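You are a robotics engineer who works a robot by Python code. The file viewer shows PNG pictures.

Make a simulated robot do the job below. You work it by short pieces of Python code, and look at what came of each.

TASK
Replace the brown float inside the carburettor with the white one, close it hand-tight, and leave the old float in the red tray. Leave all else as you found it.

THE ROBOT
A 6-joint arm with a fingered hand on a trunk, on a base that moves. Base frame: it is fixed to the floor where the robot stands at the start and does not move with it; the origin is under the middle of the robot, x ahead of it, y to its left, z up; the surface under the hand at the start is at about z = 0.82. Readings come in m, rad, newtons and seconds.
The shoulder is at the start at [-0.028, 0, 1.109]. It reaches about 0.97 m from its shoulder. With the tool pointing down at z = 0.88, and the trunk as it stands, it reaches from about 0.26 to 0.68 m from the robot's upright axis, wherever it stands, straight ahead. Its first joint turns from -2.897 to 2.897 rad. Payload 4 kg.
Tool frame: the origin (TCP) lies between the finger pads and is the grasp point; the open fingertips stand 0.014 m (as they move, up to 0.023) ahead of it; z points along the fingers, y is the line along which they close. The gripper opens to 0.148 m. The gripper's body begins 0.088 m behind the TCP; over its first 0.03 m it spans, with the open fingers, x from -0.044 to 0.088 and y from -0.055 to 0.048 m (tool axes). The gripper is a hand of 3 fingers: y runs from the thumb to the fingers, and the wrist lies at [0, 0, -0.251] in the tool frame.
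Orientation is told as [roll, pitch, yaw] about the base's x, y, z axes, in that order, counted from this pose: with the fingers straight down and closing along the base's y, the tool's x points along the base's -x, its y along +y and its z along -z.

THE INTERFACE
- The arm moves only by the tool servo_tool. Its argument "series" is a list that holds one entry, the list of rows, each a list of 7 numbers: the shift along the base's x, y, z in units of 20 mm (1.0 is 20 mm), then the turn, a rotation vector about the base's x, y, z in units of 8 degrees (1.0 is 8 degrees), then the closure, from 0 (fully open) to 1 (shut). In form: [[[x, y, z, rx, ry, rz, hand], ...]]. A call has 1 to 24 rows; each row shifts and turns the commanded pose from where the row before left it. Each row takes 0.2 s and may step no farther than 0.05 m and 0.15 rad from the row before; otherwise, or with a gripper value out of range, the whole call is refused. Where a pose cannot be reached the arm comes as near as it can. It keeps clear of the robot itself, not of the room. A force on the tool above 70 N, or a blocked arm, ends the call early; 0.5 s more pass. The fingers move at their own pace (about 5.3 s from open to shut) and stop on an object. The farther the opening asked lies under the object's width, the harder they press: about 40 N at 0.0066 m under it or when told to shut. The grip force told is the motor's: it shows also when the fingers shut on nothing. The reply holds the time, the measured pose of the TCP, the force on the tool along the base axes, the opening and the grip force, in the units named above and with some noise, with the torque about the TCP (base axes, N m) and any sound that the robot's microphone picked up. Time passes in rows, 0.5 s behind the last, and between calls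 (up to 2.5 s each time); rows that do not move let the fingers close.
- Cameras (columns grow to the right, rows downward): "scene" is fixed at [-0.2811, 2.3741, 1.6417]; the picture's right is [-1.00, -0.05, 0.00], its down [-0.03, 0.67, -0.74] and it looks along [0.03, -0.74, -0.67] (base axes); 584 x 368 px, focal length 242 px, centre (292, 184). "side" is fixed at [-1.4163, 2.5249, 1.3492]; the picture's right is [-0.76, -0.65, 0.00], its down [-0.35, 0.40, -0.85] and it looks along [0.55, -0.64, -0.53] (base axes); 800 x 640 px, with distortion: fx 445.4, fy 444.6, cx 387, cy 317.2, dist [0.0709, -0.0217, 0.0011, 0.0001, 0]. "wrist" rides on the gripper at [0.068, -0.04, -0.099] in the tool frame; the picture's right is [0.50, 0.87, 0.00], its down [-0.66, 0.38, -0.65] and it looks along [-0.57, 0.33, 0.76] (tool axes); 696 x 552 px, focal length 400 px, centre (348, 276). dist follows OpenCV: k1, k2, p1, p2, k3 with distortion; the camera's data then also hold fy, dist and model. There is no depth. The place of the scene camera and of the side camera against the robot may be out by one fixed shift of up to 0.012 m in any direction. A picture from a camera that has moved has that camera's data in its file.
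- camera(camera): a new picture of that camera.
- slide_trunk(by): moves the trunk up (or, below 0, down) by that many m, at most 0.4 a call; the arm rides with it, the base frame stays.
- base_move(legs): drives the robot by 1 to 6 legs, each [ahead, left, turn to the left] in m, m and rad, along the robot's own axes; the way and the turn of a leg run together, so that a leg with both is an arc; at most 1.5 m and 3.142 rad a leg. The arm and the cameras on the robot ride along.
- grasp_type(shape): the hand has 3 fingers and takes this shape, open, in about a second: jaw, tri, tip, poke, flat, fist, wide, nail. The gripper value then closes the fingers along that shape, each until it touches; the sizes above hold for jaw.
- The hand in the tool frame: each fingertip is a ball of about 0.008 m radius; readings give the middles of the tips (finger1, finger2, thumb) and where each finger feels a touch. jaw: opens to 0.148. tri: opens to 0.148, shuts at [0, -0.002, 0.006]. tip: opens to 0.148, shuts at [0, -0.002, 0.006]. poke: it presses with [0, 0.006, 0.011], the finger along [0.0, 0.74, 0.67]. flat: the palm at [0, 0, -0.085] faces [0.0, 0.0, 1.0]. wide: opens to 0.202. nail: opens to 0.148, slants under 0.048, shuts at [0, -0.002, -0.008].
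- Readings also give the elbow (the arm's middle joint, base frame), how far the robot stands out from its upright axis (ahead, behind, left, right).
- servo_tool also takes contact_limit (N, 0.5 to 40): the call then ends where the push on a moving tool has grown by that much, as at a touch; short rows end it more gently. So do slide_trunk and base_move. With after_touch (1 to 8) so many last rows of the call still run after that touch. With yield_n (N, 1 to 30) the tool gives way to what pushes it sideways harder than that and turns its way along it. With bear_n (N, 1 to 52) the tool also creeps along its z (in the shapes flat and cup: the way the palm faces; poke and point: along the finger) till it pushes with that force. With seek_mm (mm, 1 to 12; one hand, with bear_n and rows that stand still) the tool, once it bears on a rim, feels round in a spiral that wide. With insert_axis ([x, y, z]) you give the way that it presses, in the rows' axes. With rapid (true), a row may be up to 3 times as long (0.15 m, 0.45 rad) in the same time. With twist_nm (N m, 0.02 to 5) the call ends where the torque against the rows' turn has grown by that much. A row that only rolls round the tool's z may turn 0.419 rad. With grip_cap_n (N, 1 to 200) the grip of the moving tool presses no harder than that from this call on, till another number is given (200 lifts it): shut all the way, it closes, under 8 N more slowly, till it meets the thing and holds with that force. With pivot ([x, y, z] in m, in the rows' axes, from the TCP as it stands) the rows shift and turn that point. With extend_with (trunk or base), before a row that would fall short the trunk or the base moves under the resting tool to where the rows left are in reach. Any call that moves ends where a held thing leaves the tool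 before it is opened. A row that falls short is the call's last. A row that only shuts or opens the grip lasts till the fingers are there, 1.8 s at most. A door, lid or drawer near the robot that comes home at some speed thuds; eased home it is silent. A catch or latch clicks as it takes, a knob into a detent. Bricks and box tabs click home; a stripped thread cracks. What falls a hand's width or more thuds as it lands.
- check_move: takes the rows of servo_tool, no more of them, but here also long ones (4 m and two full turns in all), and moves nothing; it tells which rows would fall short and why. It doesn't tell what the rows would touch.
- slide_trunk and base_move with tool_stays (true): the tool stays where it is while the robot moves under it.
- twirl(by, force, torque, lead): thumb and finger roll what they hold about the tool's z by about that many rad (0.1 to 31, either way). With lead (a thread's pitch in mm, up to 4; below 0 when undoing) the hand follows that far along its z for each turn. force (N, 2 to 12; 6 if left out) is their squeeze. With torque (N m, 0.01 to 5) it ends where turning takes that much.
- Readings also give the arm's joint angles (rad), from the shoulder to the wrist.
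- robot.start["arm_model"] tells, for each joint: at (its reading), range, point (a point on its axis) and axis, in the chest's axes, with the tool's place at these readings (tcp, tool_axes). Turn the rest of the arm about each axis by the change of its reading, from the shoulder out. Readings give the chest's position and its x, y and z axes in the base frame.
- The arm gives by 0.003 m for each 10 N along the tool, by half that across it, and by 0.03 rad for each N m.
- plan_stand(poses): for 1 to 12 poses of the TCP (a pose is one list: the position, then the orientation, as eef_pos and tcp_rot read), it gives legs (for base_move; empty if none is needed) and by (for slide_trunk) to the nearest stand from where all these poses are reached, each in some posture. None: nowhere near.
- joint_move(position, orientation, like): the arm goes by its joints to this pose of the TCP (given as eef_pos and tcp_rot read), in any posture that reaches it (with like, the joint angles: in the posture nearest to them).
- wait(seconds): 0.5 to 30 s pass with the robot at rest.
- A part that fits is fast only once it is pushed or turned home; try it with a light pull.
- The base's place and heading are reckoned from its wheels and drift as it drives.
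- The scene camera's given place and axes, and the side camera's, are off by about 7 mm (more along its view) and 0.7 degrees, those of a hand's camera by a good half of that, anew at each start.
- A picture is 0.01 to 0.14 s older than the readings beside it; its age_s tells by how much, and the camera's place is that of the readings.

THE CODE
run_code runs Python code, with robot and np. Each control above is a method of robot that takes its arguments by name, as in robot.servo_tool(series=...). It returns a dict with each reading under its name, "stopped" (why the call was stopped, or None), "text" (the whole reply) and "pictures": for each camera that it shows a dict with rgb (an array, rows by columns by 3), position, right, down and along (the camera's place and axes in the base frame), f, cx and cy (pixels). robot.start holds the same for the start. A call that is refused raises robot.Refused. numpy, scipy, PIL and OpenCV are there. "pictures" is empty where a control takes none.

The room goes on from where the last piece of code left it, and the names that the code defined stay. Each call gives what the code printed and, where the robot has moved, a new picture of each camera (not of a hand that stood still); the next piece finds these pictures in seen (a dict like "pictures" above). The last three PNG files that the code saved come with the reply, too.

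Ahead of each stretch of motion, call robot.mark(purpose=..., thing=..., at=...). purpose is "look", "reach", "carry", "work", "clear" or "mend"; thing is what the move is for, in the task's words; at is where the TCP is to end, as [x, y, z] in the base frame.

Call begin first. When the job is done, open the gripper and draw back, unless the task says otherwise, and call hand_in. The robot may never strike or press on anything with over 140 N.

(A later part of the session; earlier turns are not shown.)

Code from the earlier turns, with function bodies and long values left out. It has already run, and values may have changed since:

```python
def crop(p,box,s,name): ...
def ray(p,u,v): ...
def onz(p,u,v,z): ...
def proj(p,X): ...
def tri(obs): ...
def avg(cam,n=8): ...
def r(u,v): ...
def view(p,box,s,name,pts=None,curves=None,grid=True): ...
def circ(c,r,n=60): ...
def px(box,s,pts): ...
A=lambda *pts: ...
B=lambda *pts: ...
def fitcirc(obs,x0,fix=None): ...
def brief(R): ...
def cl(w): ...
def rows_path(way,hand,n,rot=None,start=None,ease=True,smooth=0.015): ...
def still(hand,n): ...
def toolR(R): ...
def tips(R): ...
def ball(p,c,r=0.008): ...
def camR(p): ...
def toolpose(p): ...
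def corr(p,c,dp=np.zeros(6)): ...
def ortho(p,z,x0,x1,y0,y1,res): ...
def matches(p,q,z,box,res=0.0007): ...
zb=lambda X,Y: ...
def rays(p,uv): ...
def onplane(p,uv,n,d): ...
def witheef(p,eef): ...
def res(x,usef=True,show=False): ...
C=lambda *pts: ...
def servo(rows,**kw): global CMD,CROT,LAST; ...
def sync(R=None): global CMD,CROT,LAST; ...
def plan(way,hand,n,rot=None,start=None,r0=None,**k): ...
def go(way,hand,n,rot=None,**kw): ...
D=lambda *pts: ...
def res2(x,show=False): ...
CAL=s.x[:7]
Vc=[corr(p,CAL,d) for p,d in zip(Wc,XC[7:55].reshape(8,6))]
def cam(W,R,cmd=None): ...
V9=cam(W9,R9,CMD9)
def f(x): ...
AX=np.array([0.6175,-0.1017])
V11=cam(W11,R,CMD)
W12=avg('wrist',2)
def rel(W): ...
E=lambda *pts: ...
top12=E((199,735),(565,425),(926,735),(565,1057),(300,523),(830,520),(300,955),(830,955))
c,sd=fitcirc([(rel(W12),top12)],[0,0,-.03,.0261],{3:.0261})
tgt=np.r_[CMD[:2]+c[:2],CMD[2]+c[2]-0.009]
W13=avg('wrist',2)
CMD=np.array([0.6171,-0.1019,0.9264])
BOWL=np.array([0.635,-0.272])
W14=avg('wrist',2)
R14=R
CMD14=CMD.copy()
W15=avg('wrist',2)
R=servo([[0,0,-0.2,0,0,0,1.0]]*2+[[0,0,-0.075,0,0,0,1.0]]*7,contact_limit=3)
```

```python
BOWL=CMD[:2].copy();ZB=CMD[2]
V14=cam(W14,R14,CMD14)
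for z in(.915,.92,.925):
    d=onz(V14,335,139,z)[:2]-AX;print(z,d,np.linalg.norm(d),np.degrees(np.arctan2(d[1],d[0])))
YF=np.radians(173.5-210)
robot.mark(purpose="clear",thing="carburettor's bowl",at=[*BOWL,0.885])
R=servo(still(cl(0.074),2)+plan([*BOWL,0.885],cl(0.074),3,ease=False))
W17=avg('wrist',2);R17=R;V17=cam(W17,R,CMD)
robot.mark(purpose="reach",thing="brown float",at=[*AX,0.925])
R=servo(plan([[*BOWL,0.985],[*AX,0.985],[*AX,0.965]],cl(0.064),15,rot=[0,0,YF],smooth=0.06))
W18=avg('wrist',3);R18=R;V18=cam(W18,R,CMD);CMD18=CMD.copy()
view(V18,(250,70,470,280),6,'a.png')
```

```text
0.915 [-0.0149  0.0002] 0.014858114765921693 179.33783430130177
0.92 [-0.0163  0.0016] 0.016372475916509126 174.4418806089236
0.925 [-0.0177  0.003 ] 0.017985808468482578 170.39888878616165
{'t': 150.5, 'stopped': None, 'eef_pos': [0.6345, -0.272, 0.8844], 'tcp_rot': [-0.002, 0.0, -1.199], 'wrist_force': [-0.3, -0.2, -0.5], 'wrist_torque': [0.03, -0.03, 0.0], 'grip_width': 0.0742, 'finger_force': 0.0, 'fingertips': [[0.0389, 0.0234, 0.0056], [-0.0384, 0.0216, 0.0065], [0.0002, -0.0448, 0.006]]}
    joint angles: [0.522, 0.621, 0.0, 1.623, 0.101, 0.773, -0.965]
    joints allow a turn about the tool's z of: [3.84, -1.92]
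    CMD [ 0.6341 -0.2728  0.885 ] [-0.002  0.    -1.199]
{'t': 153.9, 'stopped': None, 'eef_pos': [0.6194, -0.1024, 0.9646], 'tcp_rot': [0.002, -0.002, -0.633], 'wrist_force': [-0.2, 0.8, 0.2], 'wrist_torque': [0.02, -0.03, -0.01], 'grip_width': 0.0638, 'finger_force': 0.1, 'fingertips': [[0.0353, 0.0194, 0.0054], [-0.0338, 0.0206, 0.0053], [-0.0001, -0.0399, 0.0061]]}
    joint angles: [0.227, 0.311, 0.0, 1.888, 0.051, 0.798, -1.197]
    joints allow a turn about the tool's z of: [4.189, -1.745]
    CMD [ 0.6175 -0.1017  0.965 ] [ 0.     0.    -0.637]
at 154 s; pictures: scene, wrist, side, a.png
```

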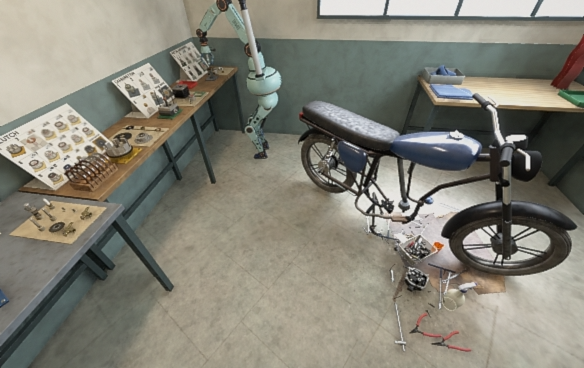

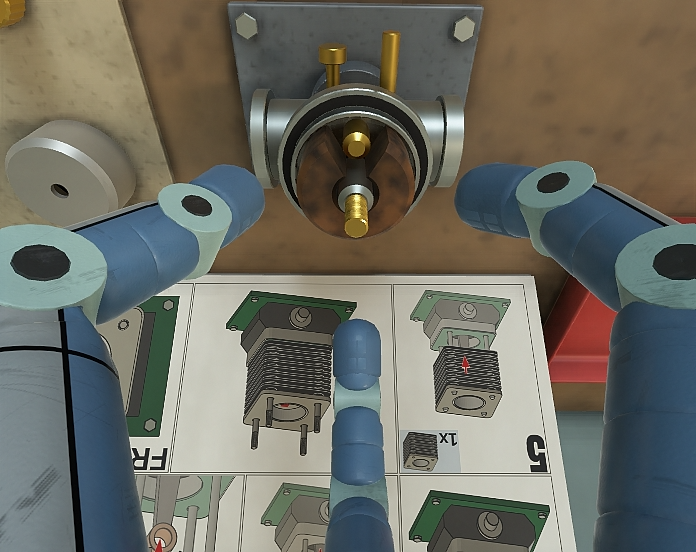

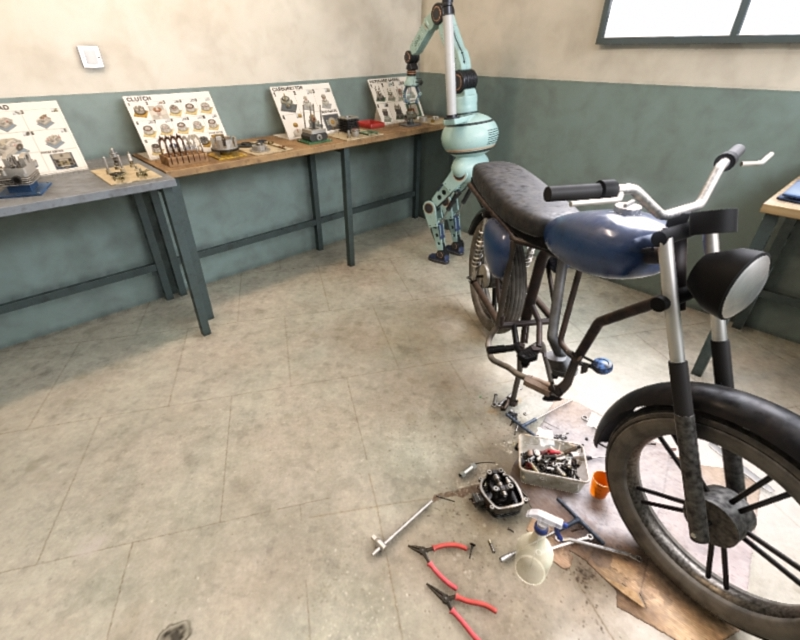

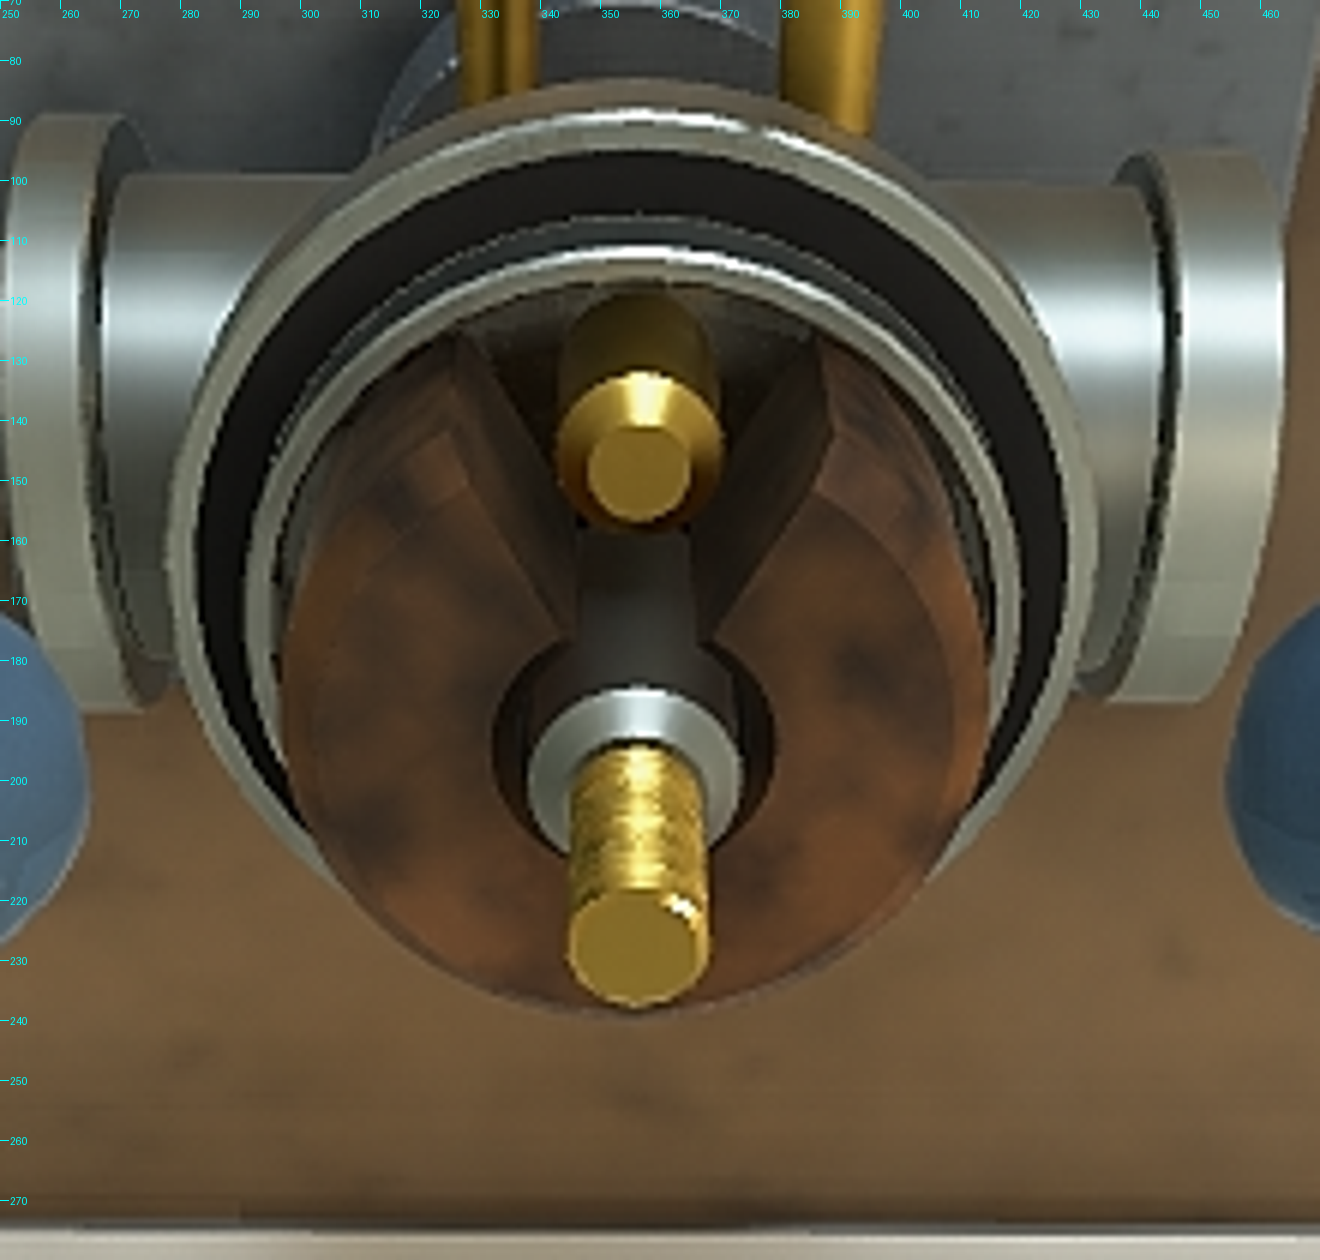

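```python
F=lambda *pts:px((250,70),6,pts);q=rel(W18)
gas18=F((196,570),(640,149),(1069,570),(290,325),(990,335),(262,792),(1010,785))
c,sd=fitcirc([(q,gas18)],[0,0,-.06,.0304],{3:.0304});print('gasket',c,sd,toolpose(W18)[0]);c18=c
for nm,pts in dict(spigot_out=F((245,610),(640,245),(1021,600)),spigot_in=F((272,620),(640,279),(997,620)),ftop=F((312,730),(955,730),(466,492),(815,492),(640,1016)),fsh=F((278,700),(990,700),(445,428),(835,428)),hole=F((492,735),(776,735),(565,640),(712,640)),boss=F((528,780),(743,780),(638,686)),stud=F((567,945),(711,945),(638,1008),(638,884))).items():
    x,sd=fitcirc([(q,pts)],[0,0,-.05,.02],{0:c[0],1:c[1]});print(nm,round(x[2]-c[2]+.9041,4),round(x[3],4),round(sd,5))
print('post',tri([(V14,335,139),(V18,*F((639,474))[0])]))
G=lambda *pts:px((195,345),9,pts);H=lambda *pts:px((180,100),3.5,pts)
wt9=G((172,630),(385,492),(270,522),(765,548),(882,680),(560,853),(330,812),(780,812))
wt11=H((228,968),(155,1020),(300,1107),(412,1040),(368,993))
print(fitcirc([(V9,wt9),(V11,wt11)],[.59,-.37,.845,.02]))
for z in(.844,.846,.848):
    x,sd=fitcirc([(V9,wt9),(V11,wt11)],[.59,-.37,.845,.02],{2:z})
    a,b=[onz(V9,*p_,z)[:2] for p_ in G((388,492),(765,548))];d=(a+b)/2-x[:2];e=b-a
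    print(x,sd,np.degrees(np.arctan2(d[1],d[0])),np.degrees(np.arctan2(e[1],e[0]))+90,np.linalg.norm(e))
view(V17,(0,100,350,450),3,'a.png',curves=[circ(x[:3],x[3])])
```

```text
gasket [-0.0006  0.0001 -0.0594  0.0304] 0.00035042958744338086 [ 0.6197 -0.102   0.9656]
spigot_out 0.9075 0.0265 8e-05
spigot_in 0.9082 0.0247 1e-05
ftop 0.9231 0.0204 0.00015
fsh 0.9193 0.023 0.00011
hole 0.9228 0.0091 0.00013
boss 0.9265 0.0067 0.00011
stud 0.9446 0.0042 0.00013
post (array([ 0.601 , -0.0999,  0.9208]), [array([0. , 0.2]), array([ 0.1, -0.2])])
(array([ 0.5858, -0.3568,  0.8609,  0.0176]), np.float64(0.00045087214178396136))
[ 0.6037 -0.3809  0.844   0.0208] 0.0012761709533342957 124.45884146735283 125.9033849307428 0.021076145758135427
[ 0.6016 -0.3781  0.846   0.0204] 0.0011449306905419144 124.43554427730292 125.90338493074279 0.020693180850437386
[ 0.5995 -0.3752  0.848   0.02  ] 0.001016451149792823 124.41003037159174 125.90338493074277 0.020310215942739344
at 154 s; pictures: a.png
```

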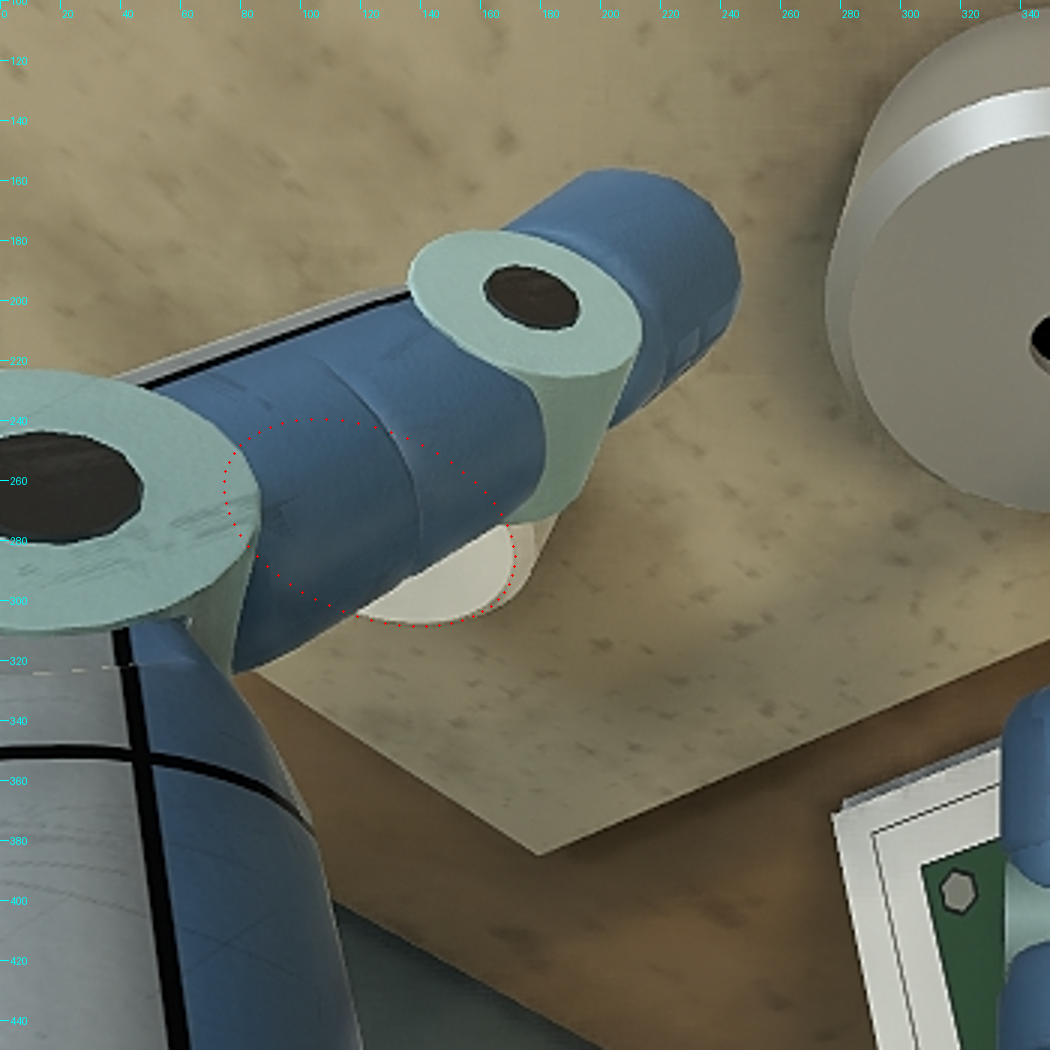

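```python
CMD=np.array([0.6192,-0.1021,0.965]);CMD18=CMD.copy()
tgt=np.array([0.6185,-0.1019,0.9232])
R=servo(plan(tgt,cl(0.058),7),contact_limit=3)
if not R['stopped']:
    R=servo(still(1.0,3),grip_cap_n=8)
W19=avg('wrist',2);R19=R;CMD19=CMD.copy();print(toolpose(W19)[0])
view(W19,(230,100,490,360),4.5,'a.png')
```

```text
{'t': 156.2, 'stopped': None, 'eef_pos': [0.6176, -0.1002, 0.9219], 'tcp_rot': [0.005, -0.003, -0.636], 'wrist_force': [-0.5, 0.3, 0.3], 'wrist_torque': [0.0, 0.0, 0.0], 'grip_width': 0.0584, 'finger_force': 0.0, 'fingertips': [[0.0313, 0.0194, 0.0058], [-0.0328, 0.0175, 0.0063], [-0.0001, -0.0371, 0.0051]]}
    joint angles: [0.223, 0.382, 0.0, 1.92, 0.056, 0.693, -1.201]
    joints allow a turn about the tool's z of: [4.189, -1.745]
    CMD [ 0.6185 -0.1019  0.9232] [ 0.     0.    -0.637]
{'t': 157.8, 'stopped': None, 'eef_pos': [0.6175, -0.1002, 0.9219], 'tcp_rot': [0.004, -0.003, -0.636], 'wrist_force': [-0.1, 0.2, -0.8], 'wrist_torque': [0.01, -0.01, -0.03], 'grip_width': 0.0415, 'finger_force': 8.0, 'fingertips': [[0.024, 0.0142, 0.0055], [-0.0236, 0.0137, 0.0066], [-0.0002, -0.0281, 0.0054]]}
    mean force: [0.1, -0.17, 0.03]
    touch: [[0.0187, 0.0118, 0.0062], [-0.0199, 0.0093, 0.0057], [0.0015, -0.0233, 0.0059]]
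    joint angles: [0.223, 0.382, 0.0, 1.92, 0.056, 0.693, -1.201]
    joints allow a turn about the tool's z of: [4.189, -1.745]
    CMD [ 0.6185 -0.1019  0.9232] [ 0.     0.    -0.637]
[ 0.6165 -0.1021  0.924 ]
at 158 s; pictures: scene, wrist, side, a.png
```

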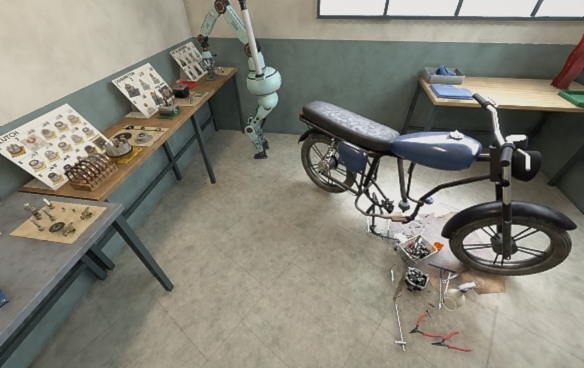

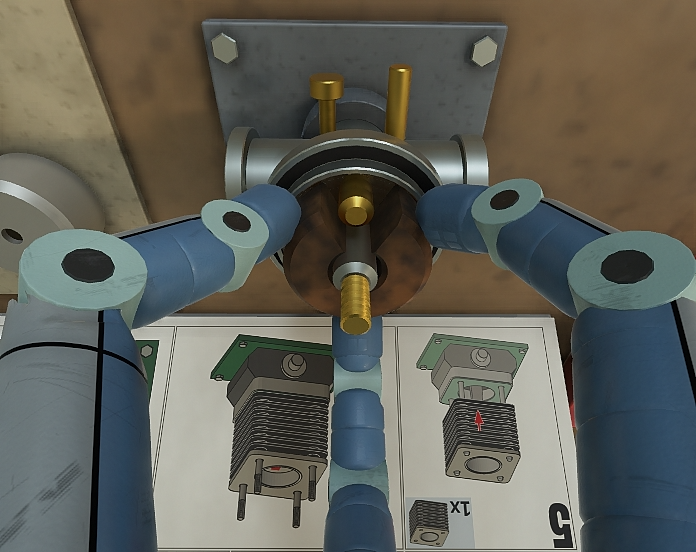

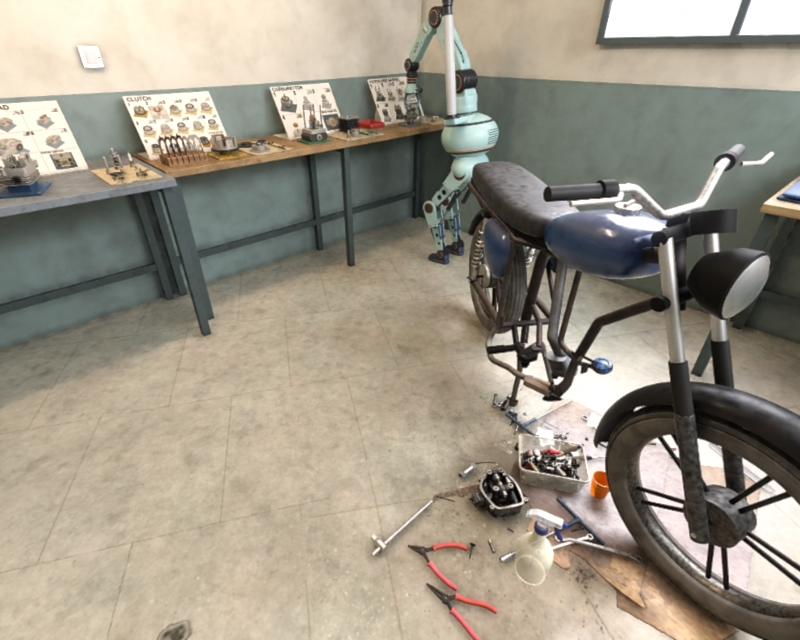

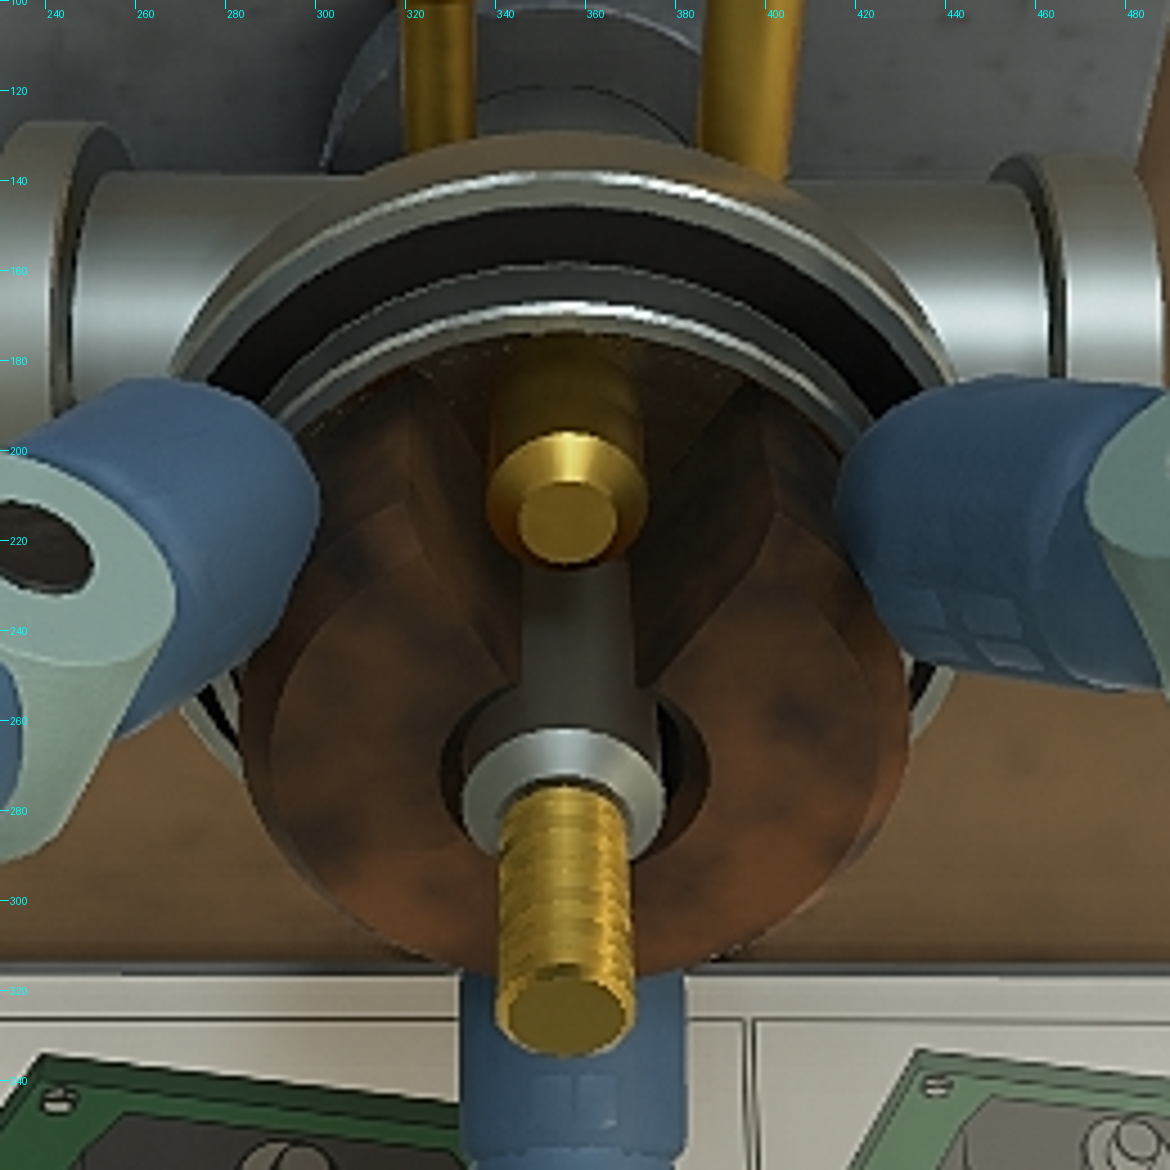

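```python
print(tri([(Vc[1],535,277),(Vc[2],549,367),(Vc[3],566,393)]),tri([(Vc[1],462,228),(Vc[2],459,313),(Vc[3],470,340),(Vc[6],308,362)]),tri([(Vc[1],441,350),(Vc[2],434,432),(Vc[3],440,459),(Vc[6],205,456)]))
CMD=np.array([0.6175,-0.1014,0.923]);CMD19=CMD.copy()
TR=np.array([0.772,0.119])
robot.mark(purpose="carry",thing="brown float",at=[*TR,0.845])
R=servo(plan(CMD+[0,0,0.057],1.0,10),contact_limit=6)
W20=avg('wrist',2);R20=R;CMD20=CMD.copy()
rows=plan([[*TR,0.98],[*TR,0.885]],1.0,15,smooth=0.07)
print(robot.check_move(series=[rows+plan([*TR,.84],1.0,3,start=[*TR,0.885])])['text'])
view(W20,(230,20,490,360),4,'a.png')
if not R['stopped'] and R['grip_width']>0.035:
    R=servo(rows);W21=avg('wrist',2);R21=R;V21=cam(W21,R,CMD)
    view(V21,(0,0,696,552),1.7,'b.png',curves=[circ([*TR,.823],.023),circ([*TR,.85],.05)])
```

```text
(array([0.7187, 0.1671, 0.859 ]), [array([0.1, 0.3]), array([-0.1, -1.8]), array([-0. ,  1.6])]) (array([0.7129, 0.0595, 0.8487]), [array([0.1, 1. ]), array([-1.2, -0.9]), array([-0.4,  0.1]), array([1.5, 0.3])]) (array([0.8801, 0.163 , 0.8508]), [array([ 0.3, -0.7]), array([0.1, 0.4]), array([0.9, 0. ]), array([-1.5, -0.1])])
{'t': 160.8, 'stopped': None, 'eef_pos': [0.617, -0.1021, 0.9798], 'tcp_rot': [0.005, -0.003, -0.636], 'wrist_force': [1.1, -0.4, -0.6], 'wrist_torque': [0.04, 0.03, 0.0], 'grip_width': 0.0422, 'finger_force': 7.9, 'fingertips': [[0.024, 0.0142, 0.0055], [-0.0236, 0.0137, 0.0066], [0.0, -0.0277, 0.0059]]}
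    touch: [[0.0188, 0.0119, 0.0057], [-0.0196, 0.0106, 0.0064], [0.0006, -0.0231, 0.0053]]
    joint angles: [0.229, 0.284, 0.0, 1.88, 0.049, 0.831, -1.197]
    joints allow a turn about the tool's z of: [4.189, -1.745]
    CMD [ 0.6175 -0.1014  0.98  ] [ 0.     0.    -0.637]
every row is in reach
fingertips at the last pose, as now bent (base frame): [[0.761, 0.145, 0.834], [0.8, 0.116, 0.834], [0.756, 0.097, 0.835]]
{'t': 164.1, 'stopped': None, 'eef_pos': [0.7713, 0.1201, 0.8848], 'tcp_rot': [0.004, -0.002, -0.636], 'wrist_force': [-0.4, -0.2, -0.3], 'wrist_torque': [0.0, -0.01, 0.01], 'grip_width': 0.0423, 'finger_force': 8.1, 'fingertips': [[0.0234, 0.0124, 0.0041], [-0.0252, 0.0132, 0.0066], [0.0004, -0.0293, 0.0055]]}
    touch: [[0.0185, 0.0107, 0.0053], [-0.0205, 0.009, 0.0048], [0.0009, -0.0229, 0.005]]
    joint angles: [-0.195, 0.78, 0.0, 1.265, -0.033, 0.948, -0.724]
    joints allow a turn about the tool's z of: [3.665, -2.269]
    CMD [0.772 0.119 0.885] [ 0.     0.    -0.637]
at 164 s; pictures: scene, wrist, side, a.png, b.png
```

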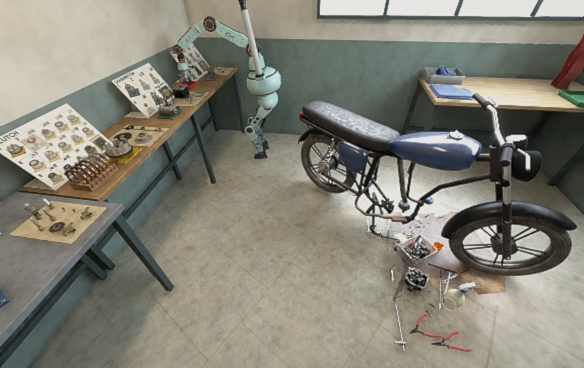

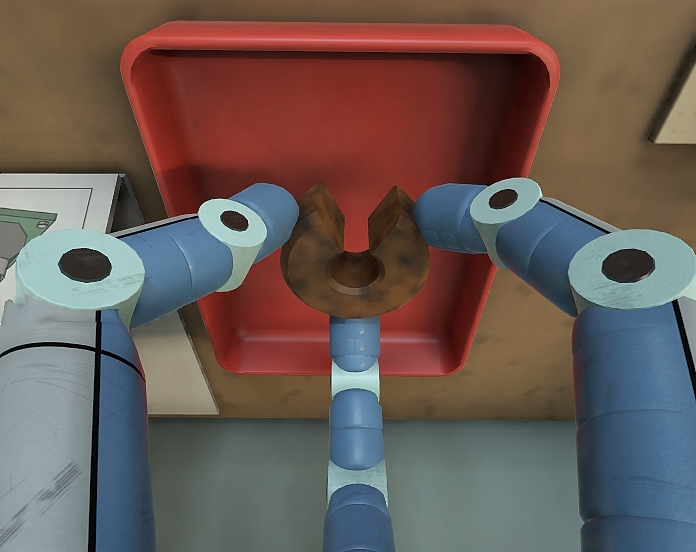

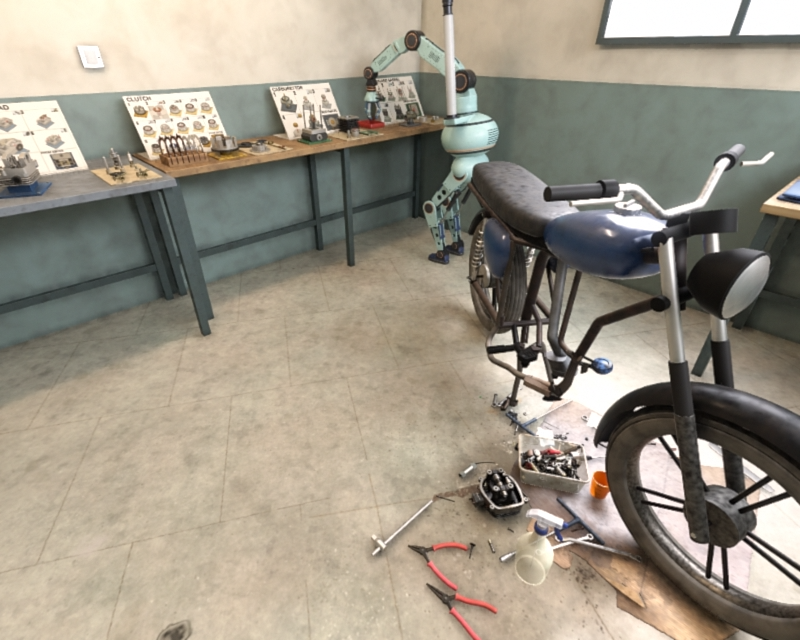

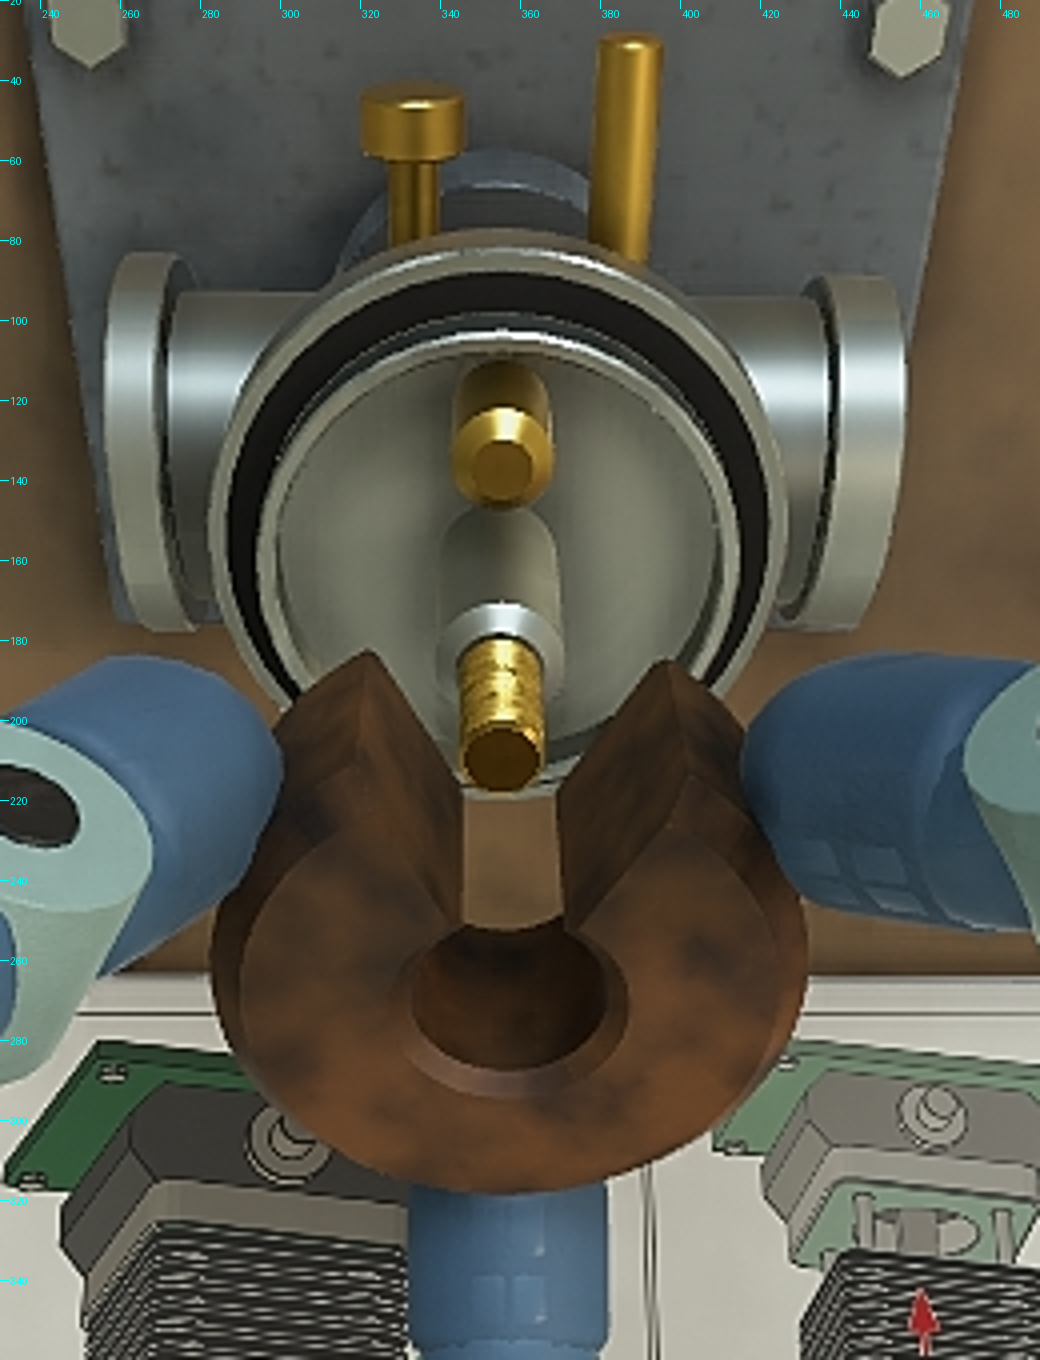

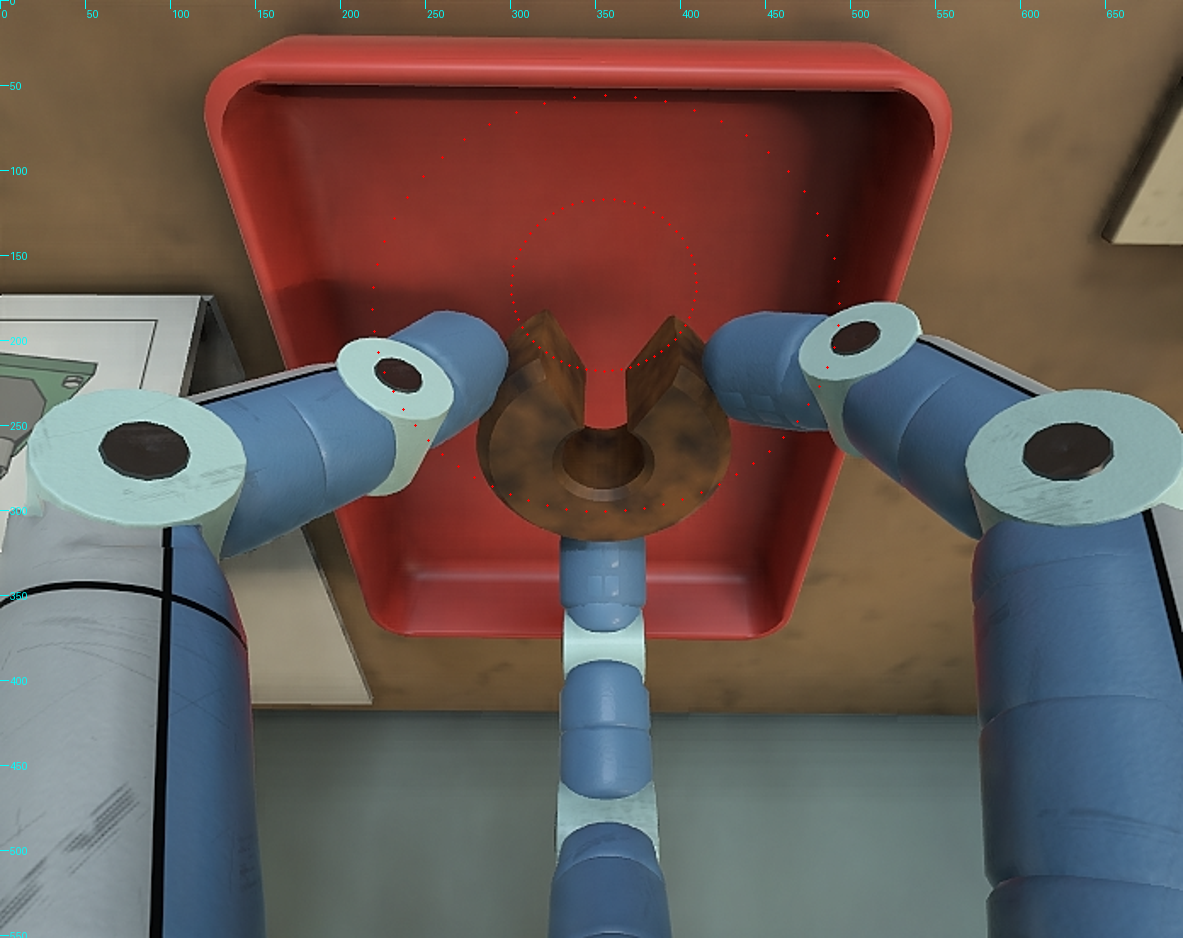

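```python
TR=np.array([0.776,0.115])
R=servo(plan([*TR,0.851],1.0,6,ease=False)+[[0,0,-0.075,0,0,0,1.0]]*9,contact_limit=2.5)
```

```text
{'t': 167.7, 'stopped': "stopped in row 14: the force on the tool changed by as much as was asked; the commanded pose now lies on the row's line, as far along as the tool got", 'eef_pos': [0.7773, 0.114, 0.8422], 'tcp_rot': [0.004, -0.003, -0.636], 'wrist_force': [-0.2, 0.0, 0.9], 'wrist_torque': [-0.03, 0.02, -0.02], 'grip_width': 0.0423, 'finger_force': 8.0, 'fingertips': [[0.0234, 0.0124, 0.0041], [-0.0239, 0.0133, 0.005], [0.0005, -0.029, 0.0051]]}
    touch: [[0.0192, 0.0121, 0.0049], [-0.0204, 0.0101, 0.0054], [0.001, -0.0231, 0.0044]]
    joint angles: [-0.187, 0.859, 0.0, 1.243, -0.033, 0.892, -0.733]
    joints allow a turn about the tool's z of: [3.665, -2.269]
    stopped in row 14: the force on the tool changed by as much as was asked; the commanded pose now lies on the row's line, as far along as the tool got
    CMD [0.7767 0.1142 0.8426] [ 0.004 -0.003 -0.636]
at 168 s; pictures: scene, wrist, side
```

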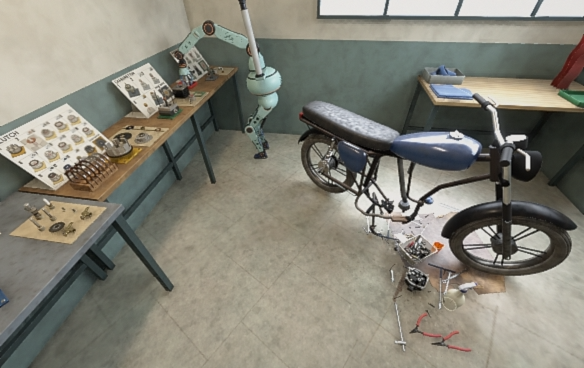

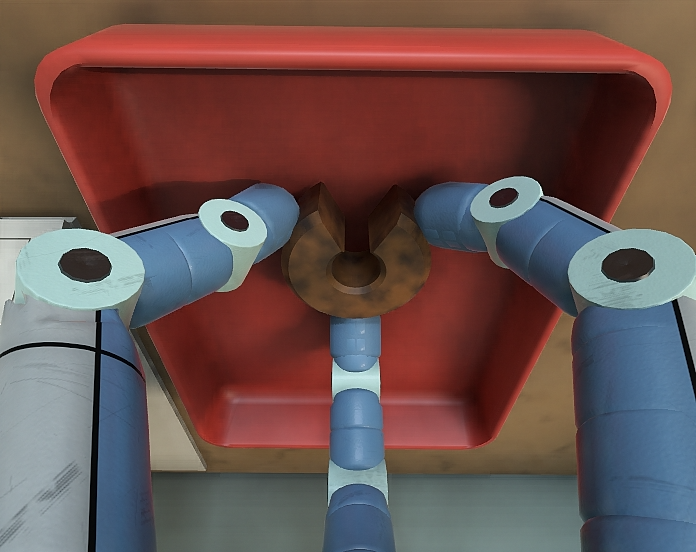

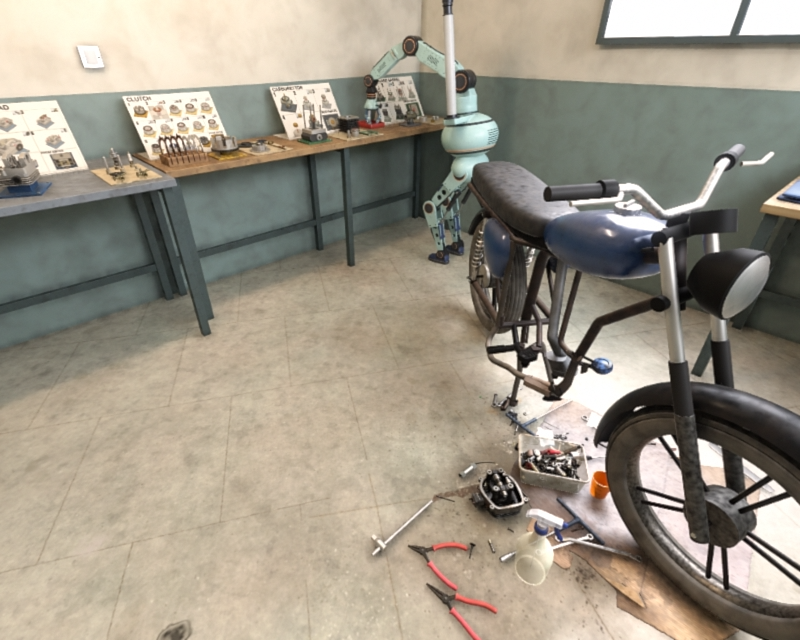

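```python
TR=CMD[:2].copy();WF=np.array([0.6022,-0.379]);YW=np.radians(125.3-210)
robot.mark(purpose="clear",thing="brown float",at=[*TR,0.89])
R=servo(still(cl(0.056),2)+plan([*TR,0.89],cl(0.056),3,ease=False))
W22=avg('wrist',1)
robot.mark(purpose="reach",thing="white float",at=[*WF,0.845])
rows=plan([[TR[0]-0.01,TR[1],0.99],[*WF,0.99],[*WF,0.878]],cl(0.064),22,rot=[0,0,YW],smooth=0.07)
print(np.abs(np.array(rows)).max(0),robot.check_move(series=[rows])['text'])
R=servo(rows)
W23=avg('wrist',3);R23=R;V23=cam(W23,R,CMD)
view(W22,(0,0,696,552),1.2,'b.png');view(V23,(250,70,470,280),6,'a.png',curves=[circ([*WF,.845],.0204)])
```

```text
{'t': 169.7, 'stopped': None, 'eef_pos': [0.7768, 0.1159, 0.889], 'tcp_rot': [0.005, -0.003, -0.636], 'wrist_force': [0.5, 0.4, -0.6], 'wrist_torque': [0.02, -0.01, 0.0], 'grip_width': 0.0566, 'finger_force': 0.1, 'fingertips': [[0.0308, 0.0183, 0.0063], [-0.0309, 0.017, 0.0059], [0.0001, -0.0365, 0.0056]]}
    joint angles: [-0.188, 0.784, 0.0, 1.244, -0.031, 0.963, -0.735]
    joints allow a turn about the tool's z of: [3.665, -2.269]
    CMD [0.7767 0.1142 0.89  ] [ 0.004 -0.003 -0.636]
[0.6535 1.9592 1.3243 0.0003 0.0022 0.3626 0.5676] every row is in reach
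fingertips at the last pose, as now bent (base frame): [[0.617, -0.346, 0.871], [0.622, -0.407, 0.871], [0.566, -0.381, 0.871]]
{'t': 174.5, 'stopped': None, 'eef_pos': [0.6029, -0.3783, 0.878], 'tcp_rot': [-0.001, 0.003, -1.479], 'wrist_force': [0.1, -0.2, 0.1], 'wrist_torque': [-0.02, 0.0, -0.02], 'grip_width': 0.064, 'finger_force': 0.2, 'fingertips': [[0.0348, 0.0202, 0.0063], [-0.0351, 0.0197, 0.006], [0.0, -0.0399, 0.0058]]}
    joint angles: [0.71, 0.726, 0.0, 1.471, 0.131, 0.841, -0.888]
    joints allow a turn about the tool's z of: [3.84, -2.094]
    CMD [ 0.6022 -0.379   0.878 ] [ 0.      0.     -1.4783]
at 174 s; pictures: scene, wrist, side, b.png, a.png
```

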